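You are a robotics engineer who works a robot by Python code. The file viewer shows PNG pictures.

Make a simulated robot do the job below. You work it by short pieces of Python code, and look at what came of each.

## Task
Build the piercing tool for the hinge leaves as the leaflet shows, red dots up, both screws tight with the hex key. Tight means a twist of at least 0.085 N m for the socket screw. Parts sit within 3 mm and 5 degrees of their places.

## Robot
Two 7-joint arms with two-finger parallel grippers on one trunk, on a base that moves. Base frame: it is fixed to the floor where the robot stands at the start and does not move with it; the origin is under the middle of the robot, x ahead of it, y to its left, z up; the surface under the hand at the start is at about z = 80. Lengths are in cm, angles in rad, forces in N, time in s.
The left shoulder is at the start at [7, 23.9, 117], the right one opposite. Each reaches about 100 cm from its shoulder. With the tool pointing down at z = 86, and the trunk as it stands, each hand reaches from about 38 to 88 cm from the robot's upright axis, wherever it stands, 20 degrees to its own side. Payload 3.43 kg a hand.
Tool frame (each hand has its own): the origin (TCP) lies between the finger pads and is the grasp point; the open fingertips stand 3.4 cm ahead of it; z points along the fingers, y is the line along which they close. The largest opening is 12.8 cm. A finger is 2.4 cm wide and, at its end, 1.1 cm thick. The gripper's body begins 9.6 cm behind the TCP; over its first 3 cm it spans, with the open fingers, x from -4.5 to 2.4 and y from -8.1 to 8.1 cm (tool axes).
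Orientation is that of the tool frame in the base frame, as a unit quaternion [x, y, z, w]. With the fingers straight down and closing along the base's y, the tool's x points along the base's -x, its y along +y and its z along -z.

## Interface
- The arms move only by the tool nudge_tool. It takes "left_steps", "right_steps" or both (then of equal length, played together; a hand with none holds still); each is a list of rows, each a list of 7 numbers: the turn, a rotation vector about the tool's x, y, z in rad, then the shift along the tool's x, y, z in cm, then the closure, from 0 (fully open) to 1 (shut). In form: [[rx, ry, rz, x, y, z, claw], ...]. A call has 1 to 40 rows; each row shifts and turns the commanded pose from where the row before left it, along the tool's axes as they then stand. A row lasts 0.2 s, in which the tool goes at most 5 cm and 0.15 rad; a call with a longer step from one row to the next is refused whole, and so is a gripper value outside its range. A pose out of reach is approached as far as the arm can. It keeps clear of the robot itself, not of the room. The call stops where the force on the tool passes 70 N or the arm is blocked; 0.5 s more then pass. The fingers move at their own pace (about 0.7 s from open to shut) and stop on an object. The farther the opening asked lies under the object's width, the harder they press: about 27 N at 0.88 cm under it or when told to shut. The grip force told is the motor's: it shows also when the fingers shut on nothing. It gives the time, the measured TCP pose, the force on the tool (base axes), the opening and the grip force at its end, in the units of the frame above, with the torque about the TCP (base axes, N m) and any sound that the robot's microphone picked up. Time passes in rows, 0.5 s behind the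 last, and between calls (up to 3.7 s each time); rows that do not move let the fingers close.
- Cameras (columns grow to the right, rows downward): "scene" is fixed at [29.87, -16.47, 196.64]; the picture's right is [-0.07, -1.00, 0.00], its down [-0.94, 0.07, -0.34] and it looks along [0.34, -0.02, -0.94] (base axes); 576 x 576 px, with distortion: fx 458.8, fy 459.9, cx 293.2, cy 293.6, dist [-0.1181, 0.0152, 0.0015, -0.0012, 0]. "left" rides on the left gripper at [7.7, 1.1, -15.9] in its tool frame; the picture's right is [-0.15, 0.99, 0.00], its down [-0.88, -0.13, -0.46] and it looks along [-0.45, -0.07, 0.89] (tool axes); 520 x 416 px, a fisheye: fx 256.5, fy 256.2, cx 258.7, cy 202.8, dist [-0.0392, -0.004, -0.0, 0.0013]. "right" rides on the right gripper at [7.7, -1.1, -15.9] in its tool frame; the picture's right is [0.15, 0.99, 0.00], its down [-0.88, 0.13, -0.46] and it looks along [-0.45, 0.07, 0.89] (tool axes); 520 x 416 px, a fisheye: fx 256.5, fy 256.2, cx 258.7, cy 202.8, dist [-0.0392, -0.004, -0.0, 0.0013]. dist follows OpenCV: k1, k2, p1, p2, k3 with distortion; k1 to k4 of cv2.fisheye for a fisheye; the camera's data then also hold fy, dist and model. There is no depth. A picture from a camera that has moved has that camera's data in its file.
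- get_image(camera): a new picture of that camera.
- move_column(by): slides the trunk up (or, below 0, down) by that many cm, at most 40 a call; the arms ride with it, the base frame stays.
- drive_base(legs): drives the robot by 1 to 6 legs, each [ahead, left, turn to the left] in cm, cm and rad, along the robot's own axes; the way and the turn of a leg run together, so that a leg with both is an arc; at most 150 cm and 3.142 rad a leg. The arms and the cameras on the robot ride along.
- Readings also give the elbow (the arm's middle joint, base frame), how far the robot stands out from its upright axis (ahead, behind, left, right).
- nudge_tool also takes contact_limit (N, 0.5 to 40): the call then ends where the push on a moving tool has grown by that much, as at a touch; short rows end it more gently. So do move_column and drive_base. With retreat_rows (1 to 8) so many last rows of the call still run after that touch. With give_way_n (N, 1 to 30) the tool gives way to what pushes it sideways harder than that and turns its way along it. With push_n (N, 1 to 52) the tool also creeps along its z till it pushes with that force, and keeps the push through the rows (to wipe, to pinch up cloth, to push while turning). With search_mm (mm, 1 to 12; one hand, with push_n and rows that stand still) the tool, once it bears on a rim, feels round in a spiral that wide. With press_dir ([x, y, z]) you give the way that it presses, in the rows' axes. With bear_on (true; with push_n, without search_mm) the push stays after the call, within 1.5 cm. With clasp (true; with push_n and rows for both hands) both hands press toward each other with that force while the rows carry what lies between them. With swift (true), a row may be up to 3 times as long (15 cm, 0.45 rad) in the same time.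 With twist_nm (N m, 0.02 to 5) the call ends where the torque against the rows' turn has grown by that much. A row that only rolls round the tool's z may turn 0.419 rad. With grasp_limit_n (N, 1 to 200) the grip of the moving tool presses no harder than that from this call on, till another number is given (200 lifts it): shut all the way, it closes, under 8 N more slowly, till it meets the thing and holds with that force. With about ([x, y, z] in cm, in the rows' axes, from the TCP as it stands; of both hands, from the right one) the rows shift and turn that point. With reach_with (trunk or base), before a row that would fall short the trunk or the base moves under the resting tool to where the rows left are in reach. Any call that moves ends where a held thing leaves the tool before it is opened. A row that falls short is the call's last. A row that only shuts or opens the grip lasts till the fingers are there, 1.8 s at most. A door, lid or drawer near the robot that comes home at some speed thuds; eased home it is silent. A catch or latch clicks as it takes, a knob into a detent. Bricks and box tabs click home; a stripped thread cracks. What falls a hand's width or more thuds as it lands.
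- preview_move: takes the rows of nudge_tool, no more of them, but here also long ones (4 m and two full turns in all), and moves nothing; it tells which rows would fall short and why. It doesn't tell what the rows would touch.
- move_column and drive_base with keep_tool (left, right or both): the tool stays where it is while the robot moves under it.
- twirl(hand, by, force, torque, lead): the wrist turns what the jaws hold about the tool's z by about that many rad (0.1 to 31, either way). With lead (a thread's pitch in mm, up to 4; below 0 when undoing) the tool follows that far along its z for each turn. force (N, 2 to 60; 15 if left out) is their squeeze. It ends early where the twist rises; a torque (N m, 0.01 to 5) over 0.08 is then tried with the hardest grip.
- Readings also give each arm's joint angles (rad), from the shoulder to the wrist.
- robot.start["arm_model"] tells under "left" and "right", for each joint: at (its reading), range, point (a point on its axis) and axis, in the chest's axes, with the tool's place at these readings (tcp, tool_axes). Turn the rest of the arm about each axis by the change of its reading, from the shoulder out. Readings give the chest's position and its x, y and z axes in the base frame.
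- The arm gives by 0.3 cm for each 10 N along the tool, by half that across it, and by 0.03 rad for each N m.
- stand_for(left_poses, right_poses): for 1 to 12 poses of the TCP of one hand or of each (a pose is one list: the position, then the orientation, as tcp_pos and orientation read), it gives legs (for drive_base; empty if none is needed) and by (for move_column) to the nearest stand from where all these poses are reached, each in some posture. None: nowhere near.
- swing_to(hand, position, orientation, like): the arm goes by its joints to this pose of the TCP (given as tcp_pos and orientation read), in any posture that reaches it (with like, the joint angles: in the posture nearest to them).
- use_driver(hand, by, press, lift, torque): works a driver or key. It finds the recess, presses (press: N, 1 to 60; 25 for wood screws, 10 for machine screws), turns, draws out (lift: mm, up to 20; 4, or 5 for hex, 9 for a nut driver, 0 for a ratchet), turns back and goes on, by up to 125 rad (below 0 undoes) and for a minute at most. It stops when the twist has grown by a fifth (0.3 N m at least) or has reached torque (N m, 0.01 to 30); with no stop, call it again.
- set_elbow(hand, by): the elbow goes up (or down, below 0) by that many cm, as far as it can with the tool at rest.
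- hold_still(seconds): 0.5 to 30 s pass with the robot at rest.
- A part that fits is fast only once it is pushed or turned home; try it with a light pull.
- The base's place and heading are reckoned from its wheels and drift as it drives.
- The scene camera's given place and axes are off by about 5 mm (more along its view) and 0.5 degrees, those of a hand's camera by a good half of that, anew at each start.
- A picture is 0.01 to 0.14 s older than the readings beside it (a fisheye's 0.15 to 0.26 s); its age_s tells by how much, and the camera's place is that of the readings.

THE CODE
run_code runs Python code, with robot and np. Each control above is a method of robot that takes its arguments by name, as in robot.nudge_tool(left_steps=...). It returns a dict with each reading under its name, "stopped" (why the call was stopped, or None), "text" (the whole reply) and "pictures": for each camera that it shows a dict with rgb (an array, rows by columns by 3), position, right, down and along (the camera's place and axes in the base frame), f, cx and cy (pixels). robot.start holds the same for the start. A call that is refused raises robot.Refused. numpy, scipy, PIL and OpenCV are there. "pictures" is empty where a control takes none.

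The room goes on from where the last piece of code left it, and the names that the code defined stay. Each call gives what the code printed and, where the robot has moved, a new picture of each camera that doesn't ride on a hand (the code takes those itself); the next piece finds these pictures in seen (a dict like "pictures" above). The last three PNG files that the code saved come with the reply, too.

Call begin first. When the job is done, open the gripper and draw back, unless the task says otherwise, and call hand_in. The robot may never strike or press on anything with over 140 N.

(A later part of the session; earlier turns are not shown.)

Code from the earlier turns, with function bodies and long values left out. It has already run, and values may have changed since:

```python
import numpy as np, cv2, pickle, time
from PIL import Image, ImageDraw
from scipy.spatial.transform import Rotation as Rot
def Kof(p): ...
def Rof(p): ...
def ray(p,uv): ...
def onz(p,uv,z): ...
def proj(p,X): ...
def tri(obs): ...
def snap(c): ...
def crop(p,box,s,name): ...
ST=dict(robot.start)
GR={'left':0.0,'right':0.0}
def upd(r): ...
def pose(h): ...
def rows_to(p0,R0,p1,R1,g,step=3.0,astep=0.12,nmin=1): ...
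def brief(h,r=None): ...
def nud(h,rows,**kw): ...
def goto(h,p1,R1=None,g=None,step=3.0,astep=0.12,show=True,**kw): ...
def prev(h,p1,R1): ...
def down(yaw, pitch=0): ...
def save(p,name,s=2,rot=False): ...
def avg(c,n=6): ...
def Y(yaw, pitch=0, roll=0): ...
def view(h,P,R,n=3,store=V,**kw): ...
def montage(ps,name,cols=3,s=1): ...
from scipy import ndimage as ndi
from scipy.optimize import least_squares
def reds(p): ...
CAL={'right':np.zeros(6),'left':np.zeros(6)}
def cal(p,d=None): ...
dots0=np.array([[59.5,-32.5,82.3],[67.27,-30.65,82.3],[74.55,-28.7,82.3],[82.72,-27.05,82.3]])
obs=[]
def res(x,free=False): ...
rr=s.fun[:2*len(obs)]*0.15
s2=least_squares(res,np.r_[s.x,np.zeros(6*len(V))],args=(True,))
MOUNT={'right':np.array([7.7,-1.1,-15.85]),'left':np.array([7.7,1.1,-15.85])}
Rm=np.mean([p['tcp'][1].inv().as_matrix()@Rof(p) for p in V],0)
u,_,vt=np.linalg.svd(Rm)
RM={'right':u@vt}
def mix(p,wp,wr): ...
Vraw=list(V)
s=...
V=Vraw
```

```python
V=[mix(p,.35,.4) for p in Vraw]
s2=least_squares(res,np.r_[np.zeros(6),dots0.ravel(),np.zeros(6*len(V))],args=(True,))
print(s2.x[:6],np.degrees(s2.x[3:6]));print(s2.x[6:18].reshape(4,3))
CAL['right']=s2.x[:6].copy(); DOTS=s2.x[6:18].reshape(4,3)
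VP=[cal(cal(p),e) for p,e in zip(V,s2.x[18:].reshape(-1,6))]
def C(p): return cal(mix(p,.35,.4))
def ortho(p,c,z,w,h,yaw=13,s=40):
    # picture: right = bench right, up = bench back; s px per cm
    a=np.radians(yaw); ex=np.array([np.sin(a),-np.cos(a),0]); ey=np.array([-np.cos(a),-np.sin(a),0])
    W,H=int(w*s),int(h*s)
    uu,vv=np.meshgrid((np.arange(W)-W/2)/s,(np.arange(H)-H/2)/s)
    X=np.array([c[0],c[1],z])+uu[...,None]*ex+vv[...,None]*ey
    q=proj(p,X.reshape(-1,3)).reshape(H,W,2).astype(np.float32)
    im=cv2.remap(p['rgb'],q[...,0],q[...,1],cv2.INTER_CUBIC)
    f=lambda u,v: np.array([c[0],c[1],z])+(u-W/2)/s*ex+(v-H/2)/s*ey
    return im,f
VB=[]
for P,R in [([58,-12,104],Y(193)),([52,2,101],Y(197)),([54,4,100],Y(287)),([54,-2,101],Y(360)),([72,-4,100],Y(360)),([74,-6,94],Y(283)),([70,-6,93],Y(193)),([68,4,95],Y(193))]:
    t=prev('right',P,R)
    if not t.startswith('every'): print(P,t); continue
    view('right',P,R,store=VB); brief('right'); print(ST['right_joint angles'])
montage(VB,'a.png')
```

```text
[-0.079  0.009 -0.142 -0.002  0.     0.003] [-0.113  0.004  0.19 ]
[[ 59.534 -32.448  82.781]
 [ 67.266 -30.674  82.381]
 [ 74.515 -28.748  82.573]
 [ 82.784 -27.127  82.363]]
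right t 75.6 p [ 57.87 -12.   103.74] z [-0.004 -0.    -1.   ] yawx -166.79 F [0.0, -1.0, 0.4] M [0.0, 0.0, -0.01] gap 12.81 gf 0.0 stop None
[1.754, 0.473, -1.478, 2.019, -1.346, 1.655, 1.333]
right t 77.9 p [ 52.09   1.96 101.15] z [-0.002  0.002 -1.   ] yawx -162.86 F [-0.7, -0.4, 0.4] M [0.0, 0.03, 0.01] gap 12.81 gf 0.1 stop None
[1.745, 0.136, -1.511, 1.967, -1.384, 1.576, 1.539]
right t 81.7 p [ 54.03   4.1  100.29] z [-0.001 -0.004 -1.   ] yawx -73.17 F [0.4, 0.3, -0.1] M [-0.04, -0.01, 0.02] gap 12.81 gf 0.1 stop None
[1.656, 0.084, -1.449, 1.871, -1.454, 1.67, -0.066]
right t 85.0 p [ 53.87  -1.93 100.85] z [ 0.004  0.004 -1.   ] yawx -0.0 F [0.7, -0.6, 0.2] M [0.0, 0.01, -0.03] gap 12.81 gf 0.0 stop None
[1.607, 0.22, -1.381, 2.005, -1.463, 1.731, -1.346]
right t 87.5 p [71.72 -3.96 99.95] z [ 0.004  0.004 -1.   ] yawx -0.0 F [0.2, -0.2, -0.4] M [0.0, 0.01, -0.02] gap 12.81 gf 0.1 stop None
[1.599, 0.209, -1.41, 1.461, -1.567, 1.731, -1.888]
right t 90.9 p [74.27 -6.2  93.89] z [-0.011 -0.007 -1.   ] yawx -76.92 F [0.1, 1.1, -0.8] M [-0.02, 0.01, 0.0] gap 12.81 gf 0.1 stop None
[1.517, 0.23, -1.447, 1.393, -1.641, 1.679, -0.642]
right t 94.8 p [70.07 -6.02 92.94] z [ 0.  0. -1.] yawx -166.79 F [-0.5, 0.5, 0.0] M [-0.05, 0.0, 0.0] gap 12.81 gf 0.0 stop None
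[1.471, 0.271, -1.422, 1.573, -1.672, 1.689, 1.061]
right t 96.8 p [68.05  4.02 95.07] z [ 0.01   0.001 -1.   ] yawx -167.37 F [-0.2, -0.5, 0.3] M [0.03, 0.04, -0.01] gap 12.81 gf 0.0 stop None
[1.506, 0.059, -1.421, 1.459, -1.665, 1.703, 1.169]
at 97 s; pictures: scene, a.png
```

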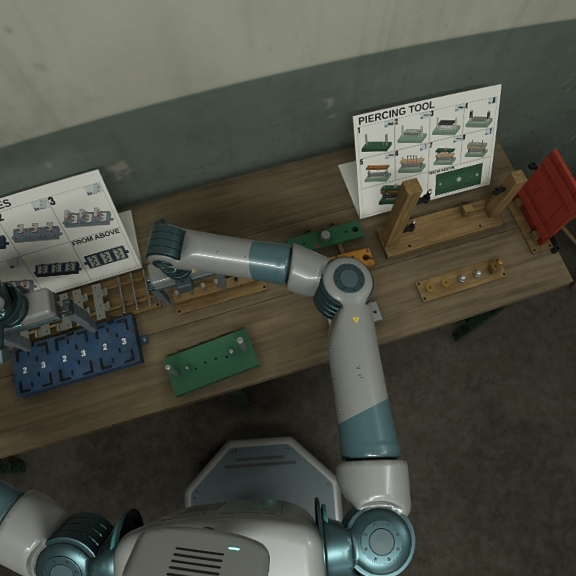

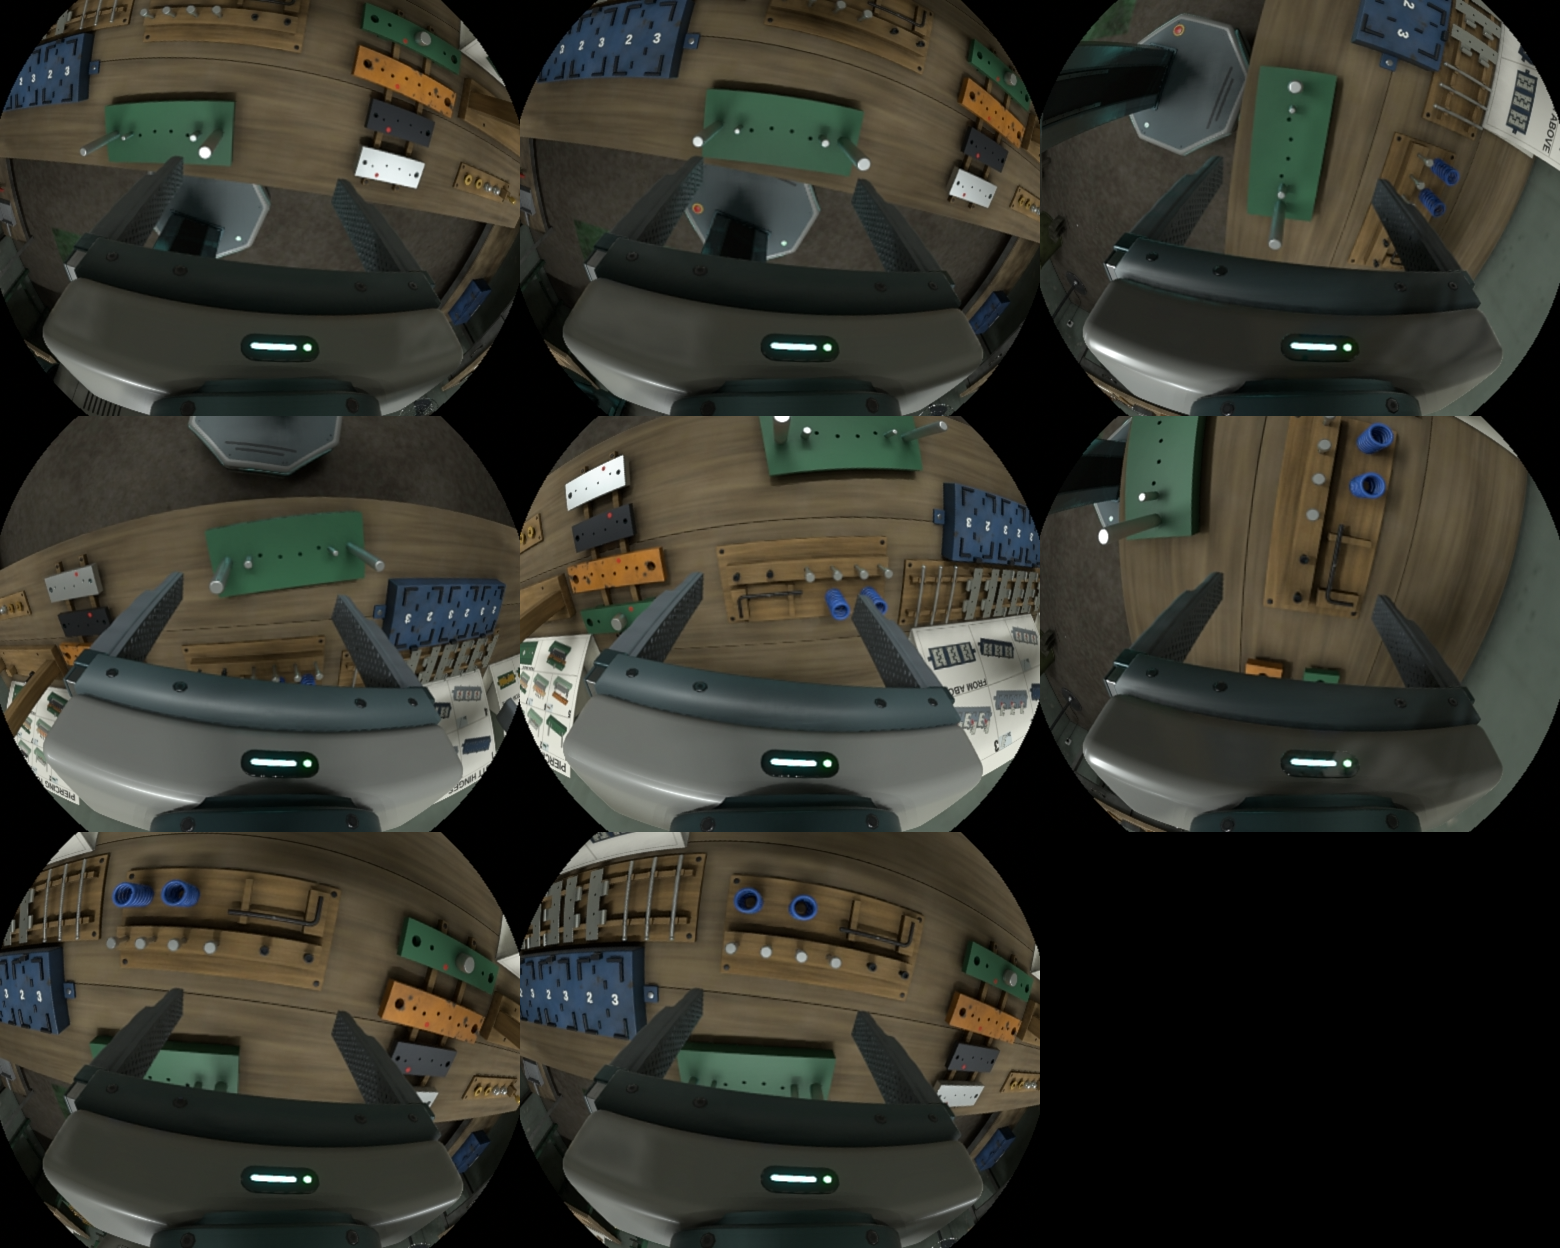

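```python
def tiles(items,name,cols=2,s=5,grid=True):
    ims=[]
    for p,box in items:
        im=Image.fromarray(p['rgb']).crop(box); im=im.resize((im.width*s,im.height*s),Image.BICUBIC)
        d=ImageDraw.Draw(im)
        if grid:
            for u in range((box[0]+9)//10*10,box[2],10):
                x=(u-box[0]+.5)*s; d.line([x,0,x,6],fill='yellow')
                if u%20==0: d.text((x+2,6),str(u),fill='yellow')
            for v in range((box[1]+9)//10*10,box[3],10):
                y=(v-box[1]+.5)*s; d.line([0,y,6,y],fill='yellow')
                if v%20==0: d.text((8,y-5),str(v),fill='yellow')
        ims.append(im)
    w=max(i.width for i in ims);h=max(i.height for i in ims); rows=(len(ims)+cols-1)//cols
    M=Image.new('RGB',(w*min(cols,len(ims)),h*rows))
    for i,im in enumerate(ims): M.paste(im,((i%cols)*w,(i//cols)*h))
    M.save(name)
def blob(p,uv,r=5,sign=1,ch=None,frac=0.5):
    im=p['rgb'].astype(float); g=im.mean(2) if ch is None else im@np.array(ch,float)
    g=g*sign; k=4
    u,v=int(round(uv[0])),int(round(uv[1])); R=r+3
    if u-R<0 or v-R<0 or u+R>=g.shape[1] or v+R>=g.shape[0]: return None
    w=cv2.resize(g[v-R:v+R+1,u-R:u+R+1],None,fx=k,fy=k,interpolation=cv2.INTER_CUBIC)
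    yy,xx=np.mgrid[:w.shape[0],:w.shape[1]]; X=(xx+.5)/k-.5+u-R; Yy=(yy+.5)/k-.5+v-R
    d=np.hypot(X-uv[0],Yy-uv[1])
    inner=d<max(1.5,r*.45); bg=np.median(w[(d>r)&(d<r+2)])
    ws=ndi.gaussian_filter(w,2); i=np.argmax(np.where(inner,ws,-1e9)); fg=ws.flat[i]
    m=(w>bg+frac*(fg-bg))&(d<r+2); lab,n=ndi.label(m)
    if lab.flat[i]==0: return None
    m=ndi.binary_fill_holes(lab==lab.flat[i])
    return np.array([X[m].mean(),Yy[m].mean(),2*np.sqrt(m.sum()/np.pi)/k,fg-bg])
tiles([(VB[0],(70,90,250,180)),(VB[1],(160,80,360,185)),(VB[3],(195,85,395,190))],'a.png',cols=1)
tiles([(VB[2],(195,55,305,260))],'b.png')
tiles([(VB[6],(95,25,345,170)),(VB[4],(185,110,385,215))],'c.png',cols=1)
```

```text
at 97 s; pictures: a.png, b.png, c.png
```

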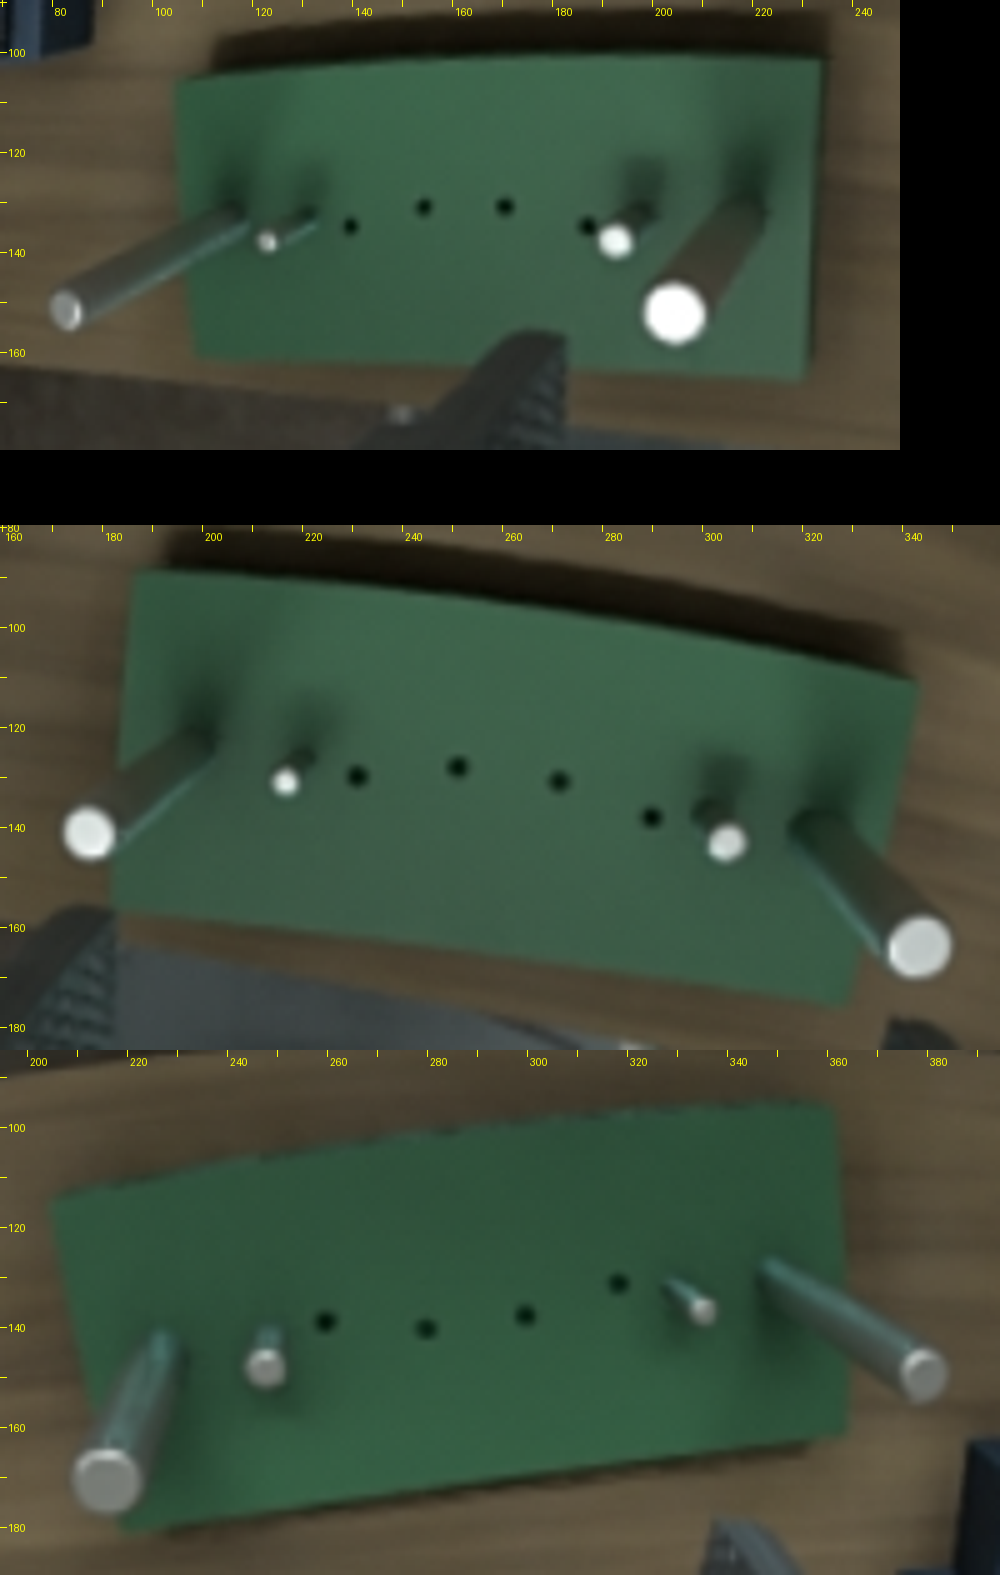

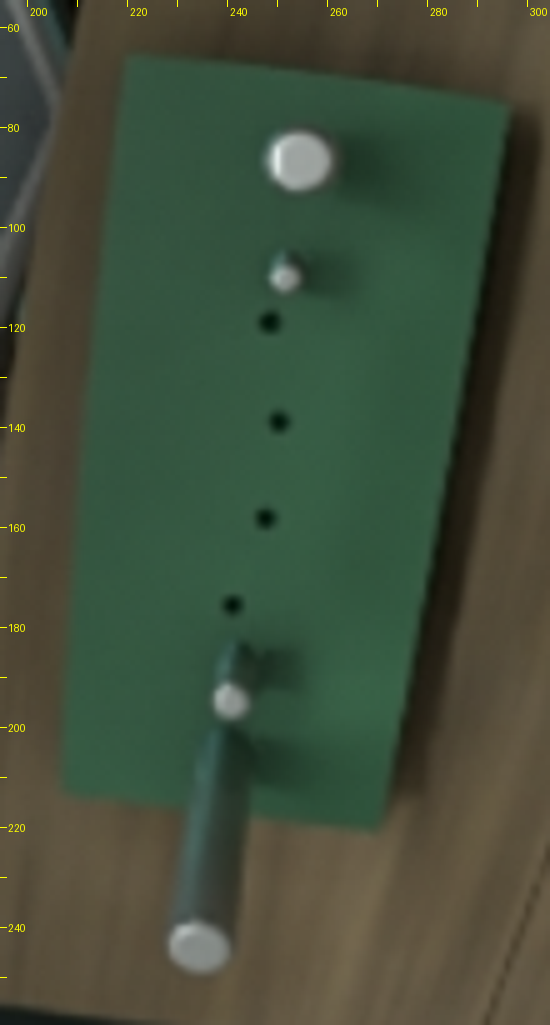

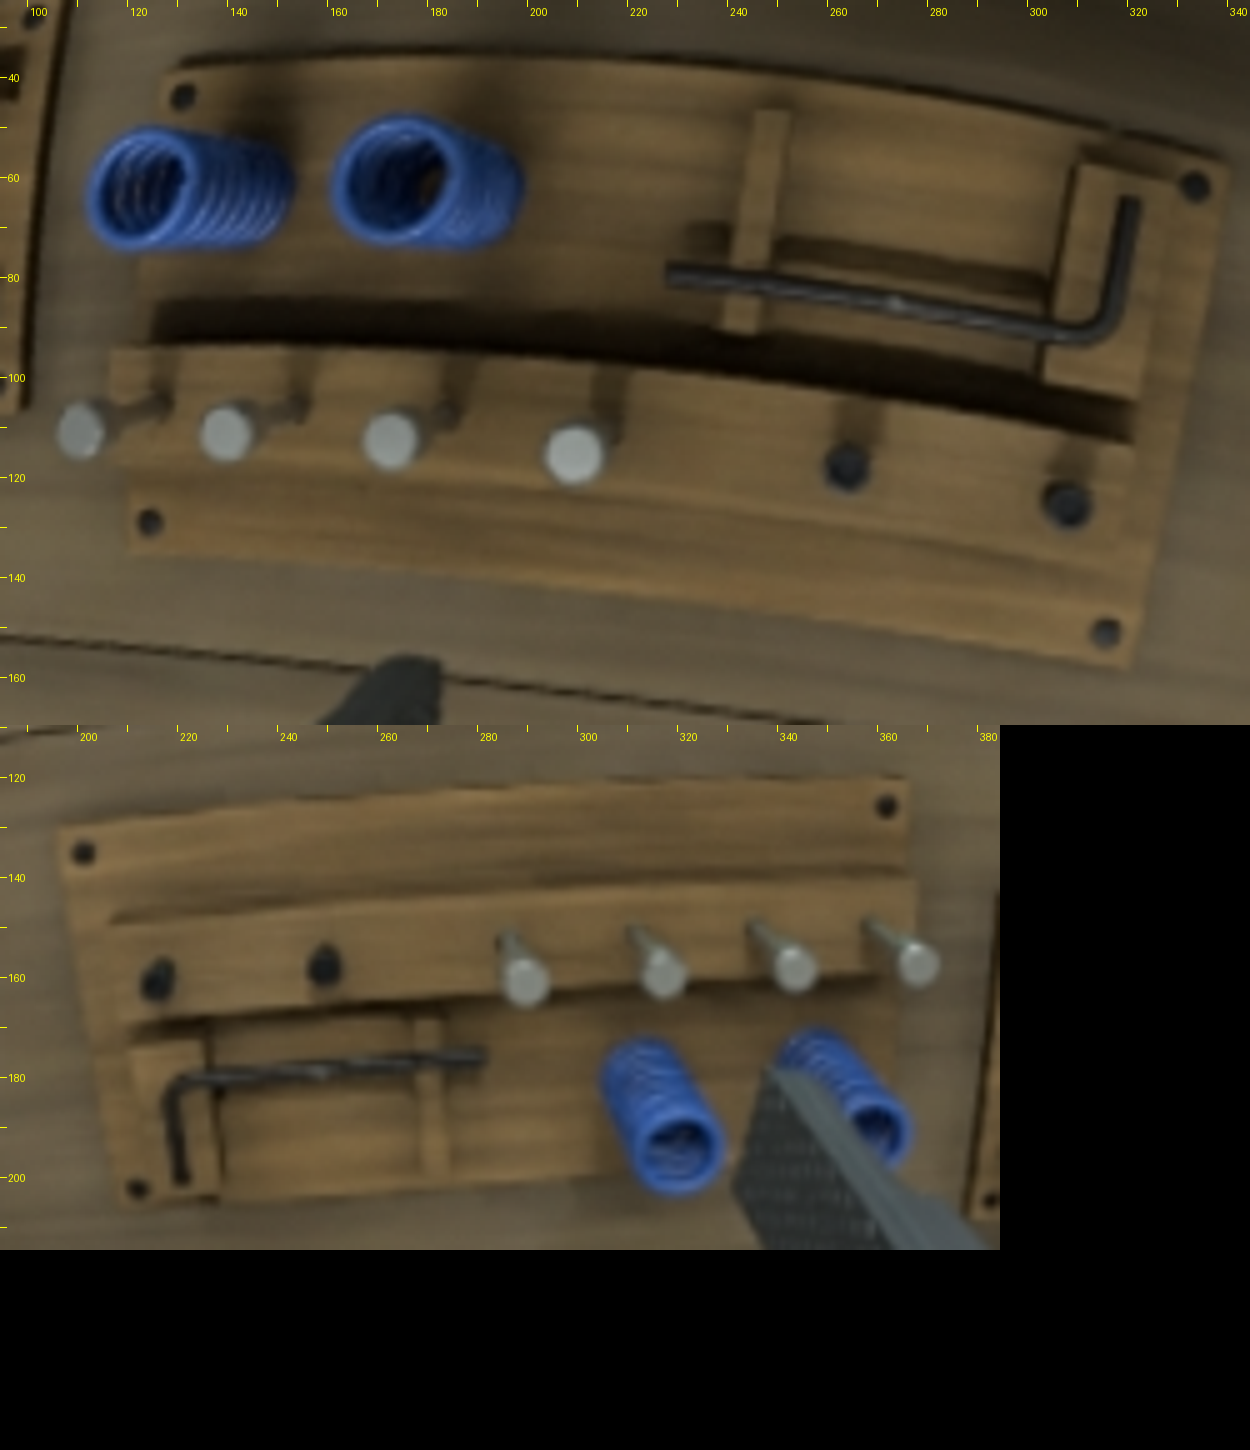

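```python
def BA(cams,O,fixed={},sp=0.05,sr=0.001,px=0.2):
    names=[n for n in O if n not in fixed]
    X0=[tri([(cams[i],np.array(uv[:2])) for i,uv in O[n]])[0] for n in names]
    def f(x):
        X=dict(zip(names,x[:3*len(names)].reshape(-1,3))); X.update(fixed); e=x[3*len(names):].reshape(-1,6)
        cs=[cal(c,ei) for c,ei in zip(cams,e)]; out=[]
        for n in O:
            for i,uv in O[n]: out+=list((proj(cs[i],X[n])[0]-uv[:2])/px)
        return np.r_[out,(e/([sp]*3+[sr]*3)).ravel()]
    s=least_squares(f,np.r_[np.ravel(X0),np.zeros(6*len(cams))],loss='soft_l1',f_scale=2)
    X=dict(zip(names,s.x[:3*len(names)].reshape(-1,3))); X.update(fixed)
    cs=[cal(c,ei) for c,ei in zip(cams,s.x[3*len(names):].reshape(-1,6))]
    for n in O:
        e=[np.linalg.norm(proj(cs[i],X[n])[0]-uv[:2]) for i,uv in O[n]]
        dia=[uv[2]/256*np.linalg.norm(X[n]-cs[i]['position']) for i,uv in O[n] if len(uv)>2]
        print(n,X[n],'err',np.round(e,1),'dia',np.round(np.median(dia),2) if dia else '')
    return X,cs
man={'PL':{0:(82.7,151.7),1:(177.4,141.3),2:(254.4,86.7),3:(379.3,149.5)},
'PR':{0:(204.4,152.2),1:(343.6,164),2:(234.4,244),3:(216,170.7)},
'DL':{0:(122.8,137.9),1:(216.6,131),2:(251.6,110),3:(335,136.6)},
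'DR':{0:(192.6,137.9),1:(305,143),2:(240.7,194.9),3:(247.7,148)},
'h1':{0:(139.6,134.8),1:(231,129.8),2:(248.4,118.9),3:(318.3,131.2)},
'h2':{0:(154.3,131),1:(251.2,127.9),2:(250.4,138.9),3:(299.7,137.6)},
'h3':{0:(170.5,130.8),1:(271.3,130.8),2:(247.6,158.2),3:(279.8,140.2)},
'h4':{0:(187,134.8),1:(289.9,138),2:(241,175.5),3:(259.7,139)}}
O={}
for n,dct in man.items():
    O[n]=[]
    for i,uv in dct.items():
        b=blob(VB[i],uv,r=8 if n[0]=='P' else 5 if n[0]=='D' else 4,sign=-1 if n[0]=='h' else 1,ch=(0,1,0) if n[0]=='h' else (.5,0,.5))
        O[n].append((i,b[:3] if np.linalg.norm(b[:2]-uv)<0.8 else np.array(uv)))
for n,dct in {'cBL':{0:(104.3,105.3),1:(186.7,88.3),2:(296.8,75.4),3:(364.6,161.6)},'cBR':{0:(233.6,101.2),1:(343.3,110.8),2:(270.7,220.7),3:(218.5,181)},'cFR':{0:(230.3,166),1:(329,175.7),2:(206.4,213.3),3:(204.5,114.3)},'cFL':{0:(108.6,161.3),2:(219.5,65.3),3:(361,95)}}.items():
    O[n]=[(i,np.array(uv)) for i,uv in dct.items()]
CB=[C(p) for p in VB]
man2={'p1':{6:(110.6,110.8),4:(368.2,157.3)},'p2':{6:(139.6,111.4),4:(343.4,158.4)},'p3':{6:(172.5,112.6),4:(317.2,159.5)},'p4':{6:(209.4,115.6),4:(289.6,160.9)},
'r1':{6:(131,43.8),4:None},'r2':{6:(333.5,61.8),4:(212,202.3)},'r3':{6:(315.6,151),4:(201.2,135)},'r4':{6:(124.4,129),4:(361.8,125.8)}}
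for n,dct in man2.items():
    if None in dct.values(): continue
    X,_=tri([(CB[i],np.array(uv)) for i,uv in dct.items()]); O[n]=[]
    for i in (4,5,6,7):
        uv=proj(CB[i],X)[0]; b=blob(VB[i],uv,r=8 if n[0]=='p' else 4,sign=1 if n[0]=='p' else -1,ch=(0,0,1) if n[0]=='p' else (1,0,0))
        if b is not None and np.linalg.norm(b[:2]-uv)<1.5: O[n].append((i,b[:3]))
XB,CB2=BA(CB,O)
for a,b in (('PL','PR'),('DL','DR'),('h1','h4'),('cFL','cFR'),('p1','p4')):
    d=XB[b]-XB[a]; print(a,b,np.linalg.norm(d[:2]),np.degrees(np.arctan2(d[0],-d[1])),(XB[a]+XB[b])/2)
```

```text
PL [50.422 10.624 92.247] err [0.4 0.1 0.2 0.2] dia 1.05
PR [55.577 -6.191 92.153] err [0.1 0.1 0.2 0.2] dia 1.33
DL [51.263  7.669 85.17 ] err [0.1 0.1 0.1 0.2] dia 0.58
DR [54.646 -3.219 85.226] err [0.1 0.1 0.  0. ] dia 0.85
h1 [51.524  6.095 82.335] err [0.  0.1 0.  0. ] dia 0.53
h2 [52.902  3.677 82.33 ] err [0.1 0.1 0.  0.1] dia 0.52
h3 [53.725  1.013 82.37 ] err [0.  0.  0.1 0.1] dia 0.52
h4 [53.943 -1.758 82.341] err [0.  0.  0.1 0.1] dia 0.52
cBL [54.615 14.247 82.305] err [0.1 0.3 0.1 0.4] dia 
cBR [61.09  -6.764 82.152] err [0.2 0.2 0.1 0.5] dia 
cFR [51.469 -9.71  82.322] err [0.1 0.4 0.2 0.5] dia 
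cFL [44.969 11.299 82.174] err [0.4 0.1 0.2] dia 
p1 [70.61  10.333 85.945] err [0. 0. 0.] dia 1.01
p2 [71.413  6.887 86.004] err [0.1 0.1 0.1 0. ] dia 1.04
p3 [72.198  3.472 86.015] err [0.2 0.1 0.1 0.1] dia 1.05
p4 [72.986  0.042 85.976] err [0.2 0.2 0.2 0.2] dia 1.05
r2 [83.133 -9.721 80.396] err [0.2 0.3 0.2 0.2] dia 0.61
r3 [ 72.507 -12.131  80.42 ] err [0.2 0.2 0.1 0. ] dia 0.66
r4 [67.309 10.806 80.511] err [0.1 0.1 0.1] dia 0.66
PL PR 17.58771073973475 17.046226797235274 [52.999  2.217 92.2  ]
DL DR 11.401742995457322 17.26111832842898 [52.954  2.225 85.198]
h1 h4 8.21698692447331 17.11662542159635 [52.733  2.168 82.338]
cFL cFR 21.991258696767076 17.19197271973588 [48.219  0.795 82.248]
p1 p4 10.562082943821054 13.00071102057159 [71.798  5.187 85.96 ]
at 97 s; pictures: none, as the robot has not moved
```

```python
def label(im,f,c,s,yaw=13,step=1):
    im=Image.fromarray(im); d=ImageDraw.Draw(im); W,H=im.size
    for k in range(-20,21):
        x=W/2+k*s; y=H/2+k*s
        if 0<=x<W: d.line([x,0,x,5],fill='yellow'); d.text((x+1,5),str(k),fill='yellow')
        if 0<=y<H: d.line([0,y,5,y],fill='yellow'); d.text((6,y-5),str(-k),fill='yellow')
    return im
def stack(ims,name,cols=1):
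    w=max(i.width for i in ims);h=max(i.height for i in ims); rows=(len(ims)+cols-1)//cols
    M=Image.new('RGB',(w*cols,h*rows))
    for i,im in enumerate(ims): M.paste(im,((i%cols)*w,(i//cols)*h))
    M.save(name)
def gam(im,g=0.6): return (255*(im/255.)**g).astype(np.uint8)
ims=[]
for j,vs in enumerate([(1,3,13),(1,3,13),(0,4,13),(11,4,13)]):
    a=np.radians(13); c=DOTS[j]+2.9*np.array([np.sin(a),-np.cos(a),0])+1.4*np.array([np.cos(a),np.sin(a),0])
    for i in vs[:2]:
        im,f=ortho(VP[i],c,DOTS[j][2],24,8,s=35); ims.append(label(gam(im,.7),f,c,35))
stack(ims,'a.png',2)
```

```text
at 97 s; pictures: a.png
```

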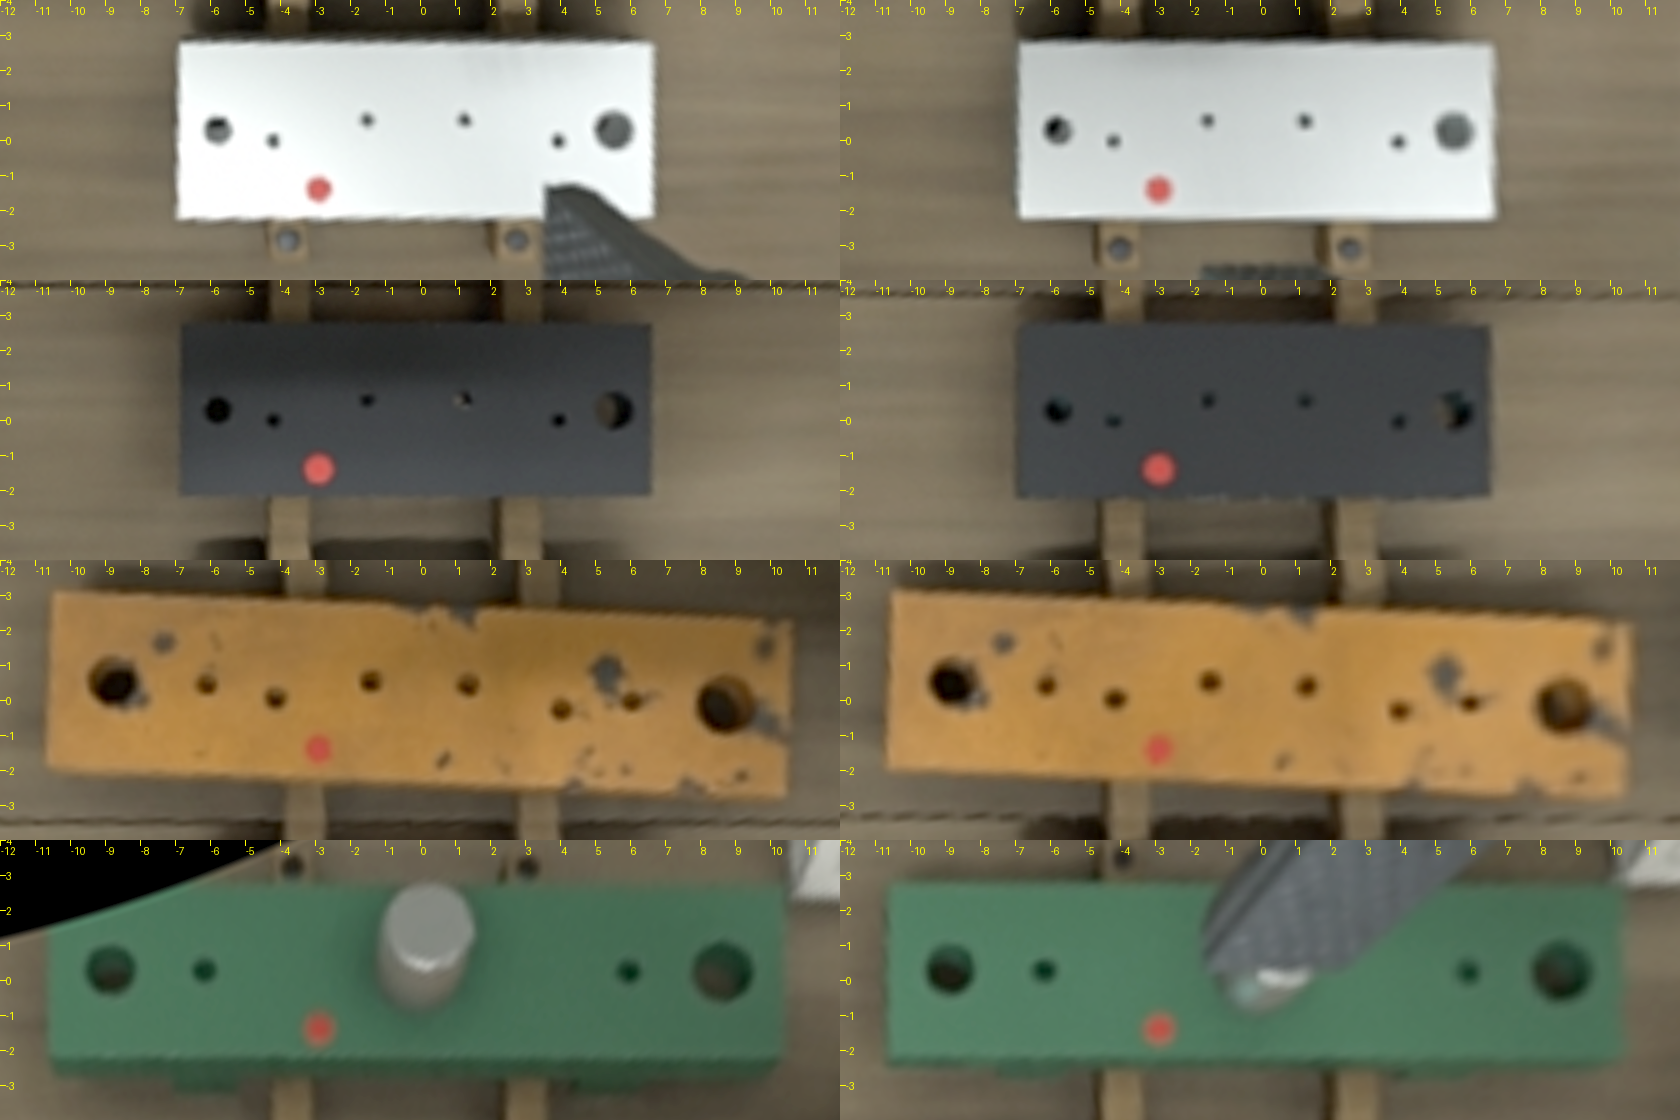

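```python
def settle(h,P,R,n=2,tol=0.04,atol=0.003):
    for i in range(n):
        p,Rr=pose(h)
        if np.linalg.norm(p-P)<tol and (Rr.inv()*R).magnitude()<atol: break
        goto(h,P,R,show=False)
    brief(h)
def touch(h,d,lim=3,step=0.15,dirv=(0,0,-1),**kw):
    p,R=pose(h); n=int(np.ceil(d/step)); v=R.inv().apply(np.array(dirv,float))*d/n
    rows=[[0,0,0,*map(float,v),GR[h]]]*n
    for i in range(0,n,40):
        r=nud(h,rows[i:i+40],contact_limit=lim,**kw)
        if r['stopped']: break
    brief(h); return r
goto('right',[64,-17,97],Y(283),g=1.0)
goto('right',[62,-18,85],Y(283)); settle('right',np.array([62,-18,85]),Y(283))
r=touch('right',2.5,step=0.1); print(r['text'])
upd(robot.hold_still(seconds=1)); brief('right')
PF=avg('right'); PF['tcp']=pose('right'); PF['hand']='right'; save(PF,'a.png')
```

```text
right t 100.0 p [ 63.9  -17.01  97.02] z [-0.001  0.008 -1.   ] yawx -77.09 F [-0.4, -0.3, 0.5] M [0.01, 0.01, 0.0] gap 0.0 gf 21.1 stop None
right t 101.5 p [ 62.15 -18.01  85.12] z [-0.004 -0.005 -1.   ] yawx -77.18 F [-1.0, 0.5, -0.1] M [-0.01, 0.02, 0.0] gap 0.0 gf 20.9 stop None
right t 102.7 p [ 62.09 -18.02  84.94] z [ 0.004  0.005 -1.   ] yawx -77.09 F [0.2, 0.0, 0.3] M [-0.03, 0.03, 0.0] gap 0.0 gf 21.4 stop None
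right t 106.7 p [ 61.89 -17.95  83.41] z [ 0.004  0.005 -1.   ] yawx -77.18 F [0.4, -0.5, 0.0] M [0.01, 0.01, -0.01] gap 0.0 gf 21.3 stop stopped in row 18 (right hand): the force on the tool changed by as much as was asked; the commanded pose now lies on the row's line, as far along as the tool got
t: 106.7
left_tcp_pos: [54.51, 28.24, 112.06]
left_orientation: [-0.111, 0.994, 0.0, -0.001]
left_wrist_force: [0.3, -1.3, 0.4]
left_moment: [0.02, 0.0, 0.04]
left_finger_gap: 12.82
left_gripper_force: 0.1
left_joint angles: [1.915, 1.077, -1.429, 2.1, -1.194, 1.861, -1.831]
left_elbow: [36.61, 55.2, 125.25]
right_tcp_pos: [61.89, -17.95, 83.41]
right_orientation: [0.624, 0.782, 0.003, 0.0]
right_wrist_force: [0.4, -0.5, 0.0]
right_moment: [0.01, 0.01, -0.01]
right_finger_gap: 0.0
right_gripper_force: 21.3
right_joint angles: [1.302, 0.597, -1.487, 1.963, -1.806, 1.587, -0.44]
right_elbow: [51.0, -50.37, 107.15]
right joints allow a turn about the tool's z of: [3.491, -2.618]
trunk travel left (down, up): [-64.9, 29.1]
robot x, y, heading: [7.99, -4.91, 0.004]
stands out: [60.7, 29.9, 67.7, 52.2]
chest position: [8.64, -4.97, 116.85]
chest axes: [[1.0, 0.0012, -0.0038], [-0.0012, 1.0, -0.0008], [0.0038, 0.0008, 1.0]]
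stopped in row 18 (right hand): the force on the tool changed by as much as was asked; the commanded pose now lies on the row's line, as far along as the tool got
right t 107.7 p [ 61.9  -17.95  83.42] z [ 0.004  0.005 -1.   ] yawx -77.18 F [-0.3, 0.0, -0.4] M [0.01, -0.01, -0.01] gap 0.0 gf 21.2 stop None
at 108 s; pictures: scene, a.png
```

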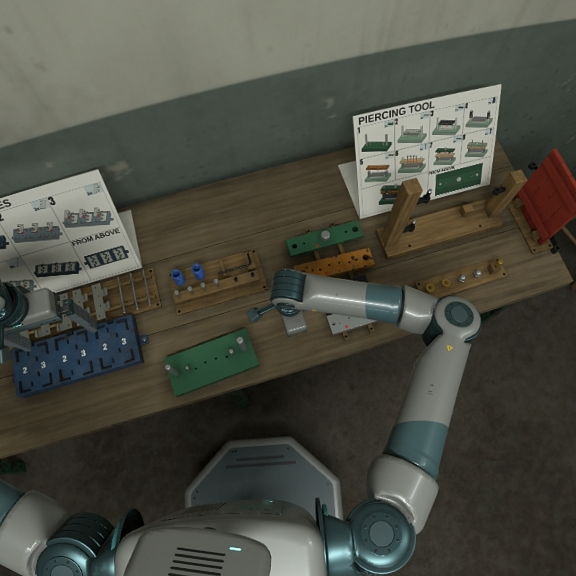

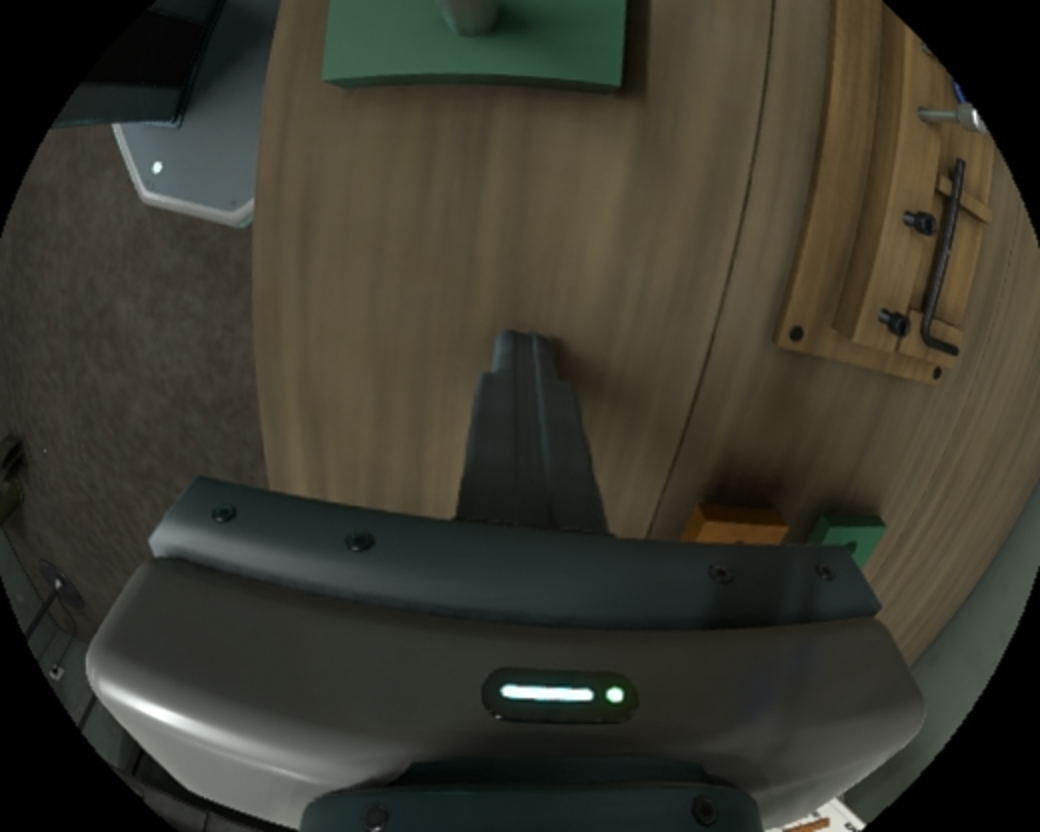

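```python
PLT={'die':(np.array([61.79,-34.75]),13.0),'strip':(np.array([69.52,-32.98]),13.0),'hold':(np.array([76.70,-31.2]),10.9),'top':(np.array([85.05,-29.48]),12.9)}
goto('right',[62,-18,89],Y(283),show=False)
for n in ('die','strip','hold'):
    c,yw=PLT[n]
    goto('right',[*c,88],Y(283),show=False); goto('right',[*c,86.9],Y(283),show=False)
    r=touch('right',1.8,step=0.08); print(n,pose('right')[0][2]-3.4)
    goto('right',[*c,88],Y(283),show=False)
```

```text
right t 114.3 p [ 62.06 -34.93  86.18] z [ 0.003 -0.002 -1.   ] yawx -77.09 F [0.1, -0.7, -0.5] M [0.04, 0.03, 0.04] gap 0.0 gf 21.2 stop stopped in row 10 (right hand): the force on the tool changed by as much as was asked; the commanded pose now lies on the row's line, as far along as the tool got
die 82.78
right t 120.8 p [ 69.85 -32.99  85.73] z [ 0.002 -0.001 -1.   ] yawx -76.93 F [0.2, 0.1, -0.4] M [0.02, 0.01, -0.01] gap 0.0 gf 20.8 stop stopped in row 17 (right hand): the force on the tool changed by as much as was asked; the commanded pose now lies on the row's line, as far along as the tool got
strip 82.33
right t 126.8 p [ 76.78 -31.08  85.92] z [ 0.003  0.    -1.   ] yawx -76.93 F [-0.3, -0.3, -0.2] M [0.01, -0.02, -0.03] gap 0.0 gf 20.5 stop stopped in row 15 (right hand): the force on the tool changed by as much as was asked; the commanded pose now lies on the row's line, as far along as the tool got
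hold 82.52
at 127 s; pictures: scene
```

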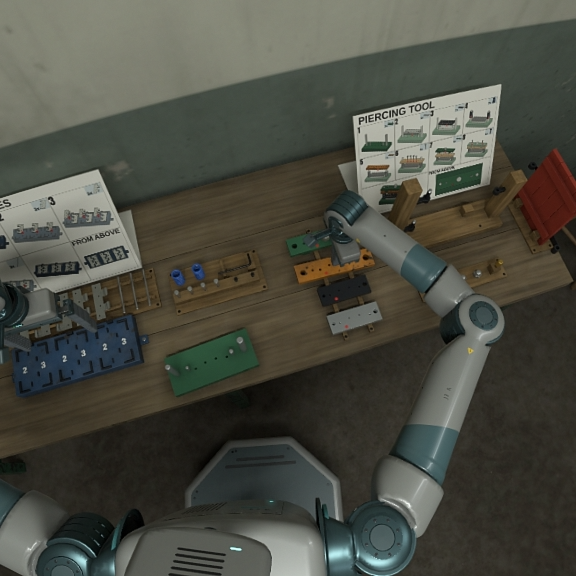

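```python
def frame(c,yaw):
    a=np.radians(yaw); ex=np.array([np.sin(a),-np.cos(a),0]); eb=np.array([np.cos(a),np.sin(a),0])
    return lambda u,v,z: np.array([c[0],c[1],0])+u*ex+v*eb+[0,0,z]
def oblob(p,X,r,sign=-1,ch=None,frac=.5,s=30):
    im,f=ortho(p,X,X[2],2*r+1.0,2*r+1.0,s=s); im=im.astype(float)
    g=(im.mean(2) if ch is None else im@np.array(ch,float))*sign
    H,W=g.shape; yy,xx=np.mgrid[:H,:W]; d=np.hypot(xx-W/2,yy-H/2)/s
    bg=np.median(g[(d>r+.15)&(d<r+.4)]); fg=np.percentile(g[d<r*.8],60)
    m=(g>bg+frac*(fg-bg))&(d<r+.4); lab,n=ndi.label(m)
    if n==0: return None
    k=np.argmax([((lab==i)&(d<r)).sum() for i in range(1,n+1)])+1; m=ndi.binary_fill_holes(lab==k)
    return f(xx[m].mean(),yy[m].mean()),2*np.sqrt(m.sum()/np.pi)/s
for n,z,hs in [('die',82.76,[(-5.67,0,.42),(5.67,0,.55),(-4.08,-.29,.2),(-1.39,.29,.2),(1.39,.29,.2),(4.08,-.29,.2)]),('top',82.35,[(-8.75,0,.7),(8.75,0,.85),(-6.1,0,.33),(6.1,0,.33)]),('hold',82.55,[(-8.75,0,.7),(8.75,0,.85),(-6.1,0,.3),(6.1,0,.3),(-4.08,-.29,.3),(-1.39,.29,.3),(1.39,.29,.3),(4.08,-.29,.3)])]:
    F=frame(*PLT[n]); o=F(0,0,z); ex=F(1,0,z)-o; eb=F(0,1,z)-o
    for u,v,r in hs:
        out=[]
        for i in (0,1,2,3,4,6,11,12,13):
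            b=oblob(VP[i],F(u,v,z),r,ch=(1,0,0) if n=='hold' else (0,1,0))
            if b is not None and np.linalg.norm(b[0]-F(u,v,z))<.15 and abs(b[1]-2*r)<.3: out.append([(b[0]-o)@ex,(b[0]-o)@eb,b[1]])
        print(n,u,v,len(out),np.median(out,0),np.std(out,0))
FB=frame((52.98,2.22),17.15)
goto('right',[66,-18,98],Y(287),show=False)
goto('right',FB(0,2.5,98),Y(287),show=False); goto('right',FB(0,2.5,86.8),Y(287),show=False)
touch('right',1.6,step=.08); print(pose('right')[0][2]-3.4)
goto('right',FB(0,0,90),Y(287),g=1-7/12.8)
```

```text
die -5.67 0 9 [-5.639  0.01   0.785] [0.014 0.011 0.023]
die 5.67 0 8 [ 5.686 -0.014  1.066] [0.012 0.014 0.015]
die -4.08 -0.29 9 [-4.052 -0.302  0.393] [0.008 0.008 0.011]
die -1.39 0.29 8 [-1.362  0.289  0.401] [0.011 0.013 0.018]
die 1.39 0.29 9 [1.42  0.273 0.407] [0.016 0.019 0.018]
die 4.08 -0.29 8 [ 4.1   -0.322  0.397] [0.005 0.012 0.011]
top -8.75 0 7 [-8.758 -0.02   1.399] [0.006 0.018 0.032]
top 8.75 0 5 [ 8.724 -0.036  1.685] [0.031 0.046 0.024]
top -6.1 0 7 [-6.072  0.002  0.656] [0.011 0.016 0.009]
top 6.1 0 5 [ 6.057 -0.017  0.648] [0.023 0.043 0.01 ]
hold -8.75 0 8 [-8.685 -0.03   1.424] [0.014 0.005 0.041]
hold 8.75 0 4 [ 8.856 -0.084  1.769] [0.003 0.015 0.046]
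hold -6.1 0 9 [-6.098  0.048  0.602] [0.01  0.016 0.011]
hold 6.1 0 6 [ 6.034 -0.001  0.602] [0.025 0.031 0.036]
hold -4.08 -0.29 9 [-4.117 -0.293  0.605] [0.009 0.01  0.007]
hold -1.39 0.29 8 [-1.417  0.31   0.612] [0.008 0.006 0.004]
hold 1.39 0.29 8 [1.374 0.292 0.609] [0.01  0.013 0.008]
hold 4.08 -0.29 9 [ 4.073 -0.304  0.609] [0.02  0.012 0.012]
right t 135.8 p [55.51  3.24 85.87] z [-0.     0.003 -1.   ] yawx -72.75 F [0.3, -0.1, 0.4] M [-0.02, 0.03, 0.05] gap 0.0 gf 21.8 stop stopped in row 10 (right hand): the force on the tool changed by as much as was asked; the commanded pose now lies on the row's line, as far along as the tool got
82.47
right t 136.7 p [53.2   2.17 89.85] z [-0.002  0.004 -1.   ] yawx -72.75 F [-0.3, 0.2, 0.2] M [-0.02, -0.01, 0.01] gap 7.03 gf 0.1 stop None
at 137 s; pictures: scene
```

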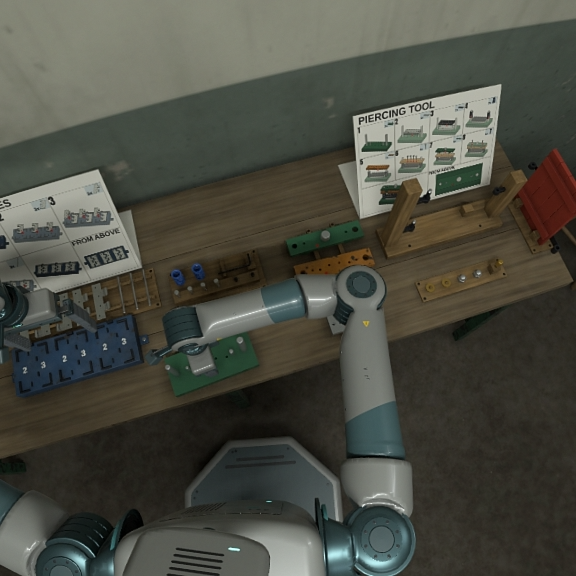

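```python
def shot(h='right',n=3,wait=0.6):
    if wait: upd(robot.hold_still(seconds=wait))
    p=avg(h,n); p['tcp']=pose(h); p['hand']=h; return p
BM={'PL':(-8.74,0,92.3),'PR':(8.74,0,92.3),'DL':(-5.665,0,85.35),'DR':(5.665,0,85.35),'h1':(-4.08,-.3,82.5),'h2':(-1.39,.3,82.5),'h3':(1.39,.3,82.5),'h4':(4.08,-.3,82.5)}
def toolpose(c,h='right'):
    # tool pose implied by a calibrated camera
    d=CAL[h]; R=Rof(c)@Rot.from_rotvec(d[3:]).as_matrix().T; P=c['position']-R@d[:3]
    Rt=Rot.from_matrix(R@RM[h].T); return P-Rt.apply(MOUNT[h]),Rt
def locate(p,pts,sp=0.1,sr=0.002,px=0.2,show=False):
    c=C(p)
    def f(e):
        cc=cal(c,e); return np.r_[np.concatenate([(proj(cc,X)[0]-uv[:2])/px for X,uv in pts]),e/([sp]*3+[sr]*3)]
    s=least_squares(f,np.zeros(6),loss='soft_l1',f_scale=2)
    if show: print('loc res',np.round(s.fun[:-6]*px,1),'e',s.x)
    return cal(c,s.x)
def basepts(p,names):
    c=C(p); out=[]
    for n in names:
        X=FB(*BM[n]); uv=proj(c,X)[0]; dist=np.linalg.norm(X-c['position'])
        dia={'PL':1.2,'PR':1.5,'DL':.8,'DR':1.}.get(n,.55); r=int(np.ceil(dia/2/dist*256+1.5))
        b=blob(p,uv,r=r,sign=-1 if n[0]=='h' else 1,ch=(0,1,0) if n[0]=='h' else (.5,0,.5))
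        if b is not None and np.linalg.norm(b[:2]-uv)<3.5: out.append((X,b))
    return out
T=[]
for tgt in [FB(0,0,90),FB(0,0,90),FB(0,0,88),FB(0,0,86.5),FB(0,0,88)]:
    goto('right',tgt,Y(287.15),step=.5,show=False)
    p=shot(); T.append(p); pts=basepts(p,['DL','DR','h1','h2','h3','h4','PL'])
    c=locate(p,pts,show=True); P,R=toolpose(c); P1,R1=toolpose(C(p))
    print(len(pts),'tcp',p['tcp'][0]-tgt,'mix',P1-tgt,'vis',P-tgt,(R*Y(287.15).inv()).as_rotvec(),(p['tcp'][1]*Y(287.15).inv()).as_rotvec(), ST['chest position'])
save(T[0],'a.png'); save(T[3],'b.png')
```

```text
loc res [ 0.6  0.   0.2 -0.3 -0.1  0.1 -0.1 -0.   0.1  0.1 -0.2  0.1 -0.1 -0.1] e [ 0.015 -0.022  0.044 -0.001  0.002 -0.001]
7 tcp [-0.09  0.04  0.09] mix [-0.203  0.086  0.058] vis [-0.155  0.087  0.018] [-0.007  0.005  0.002] [-0.004  0.008  0.   ] [8.72, -4.84, 116.84]
loc res [ 0.4 -0.1  0.4 -0.2 -0.2 -0.  -0.1 -0.1 -0.2  0.2 -0.1  0.2 -0.  -0. ] e [ 0.028  0.044 -0.039 -0.001 -0.    -0.001]
7 tcp [0.02 0.07 0.06] mix [-0.135  0.086 -0.031] vis [-0.101  0.057  0.033] [ 0.    -0.003  0.002] [ 0.002 -0.004  0.002] [8.72, -4.85, 116.84]
loc res [ 0.5  0.   0.4 -0.1 -0.2  0.  -0.2 -0.1 -0.1  0.1 -0.2  0.1 -0.  -0. ] e [-0.013  0.084  0.035 -0.001 -0.002 -0.001]
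7 tcp [-0.23 -0.07  0.2 ] mix [-0.347  0.045  0.174] vis [-0.348 -0.072  0.188] [ 0.    -0.002  0.002] [ 0.002 -0.004  0.002] [8.72, -4.85, 116.84]
loc res [ 0.6  0.   0.4 -0.2 -0.1  0.  -0.1 -0.  -0.1  0.2 -0.3  0.1 -0.1 -0.1] e [-0.063  0.057 -0.04  -0.002 -0.001 -0.001]
7 tcp [ 0.14  0.06 -0.21] mix [ 0.118  0.091 -0.24 ] vis [ 0.08  -0.001 -0.161] [-0.001 -0.004  0.001] [ 0.002 -0.004  0.002] [8.72, -4.85, 116.84]
loc res [ 0.7  0.   0.3 -0.1 -0.2  0.   0.   0.  -0.1  0.1 -0.3  0.1 -0.1 -0.1] e [-0.065  0.016 -0.069 -0.002  0.    -0.001]
7 tcp [-0.01  0.11 -0.09] mix [-0.142  0.145 -0.088] vis [-0.191  0.105 -0.002] [-0.011  0.008 -0.007] [-0.008  0.009 -0.008] [8.72, -4.84, 116.84]
at 145 s; pictures: scene, a.png, b.png
```

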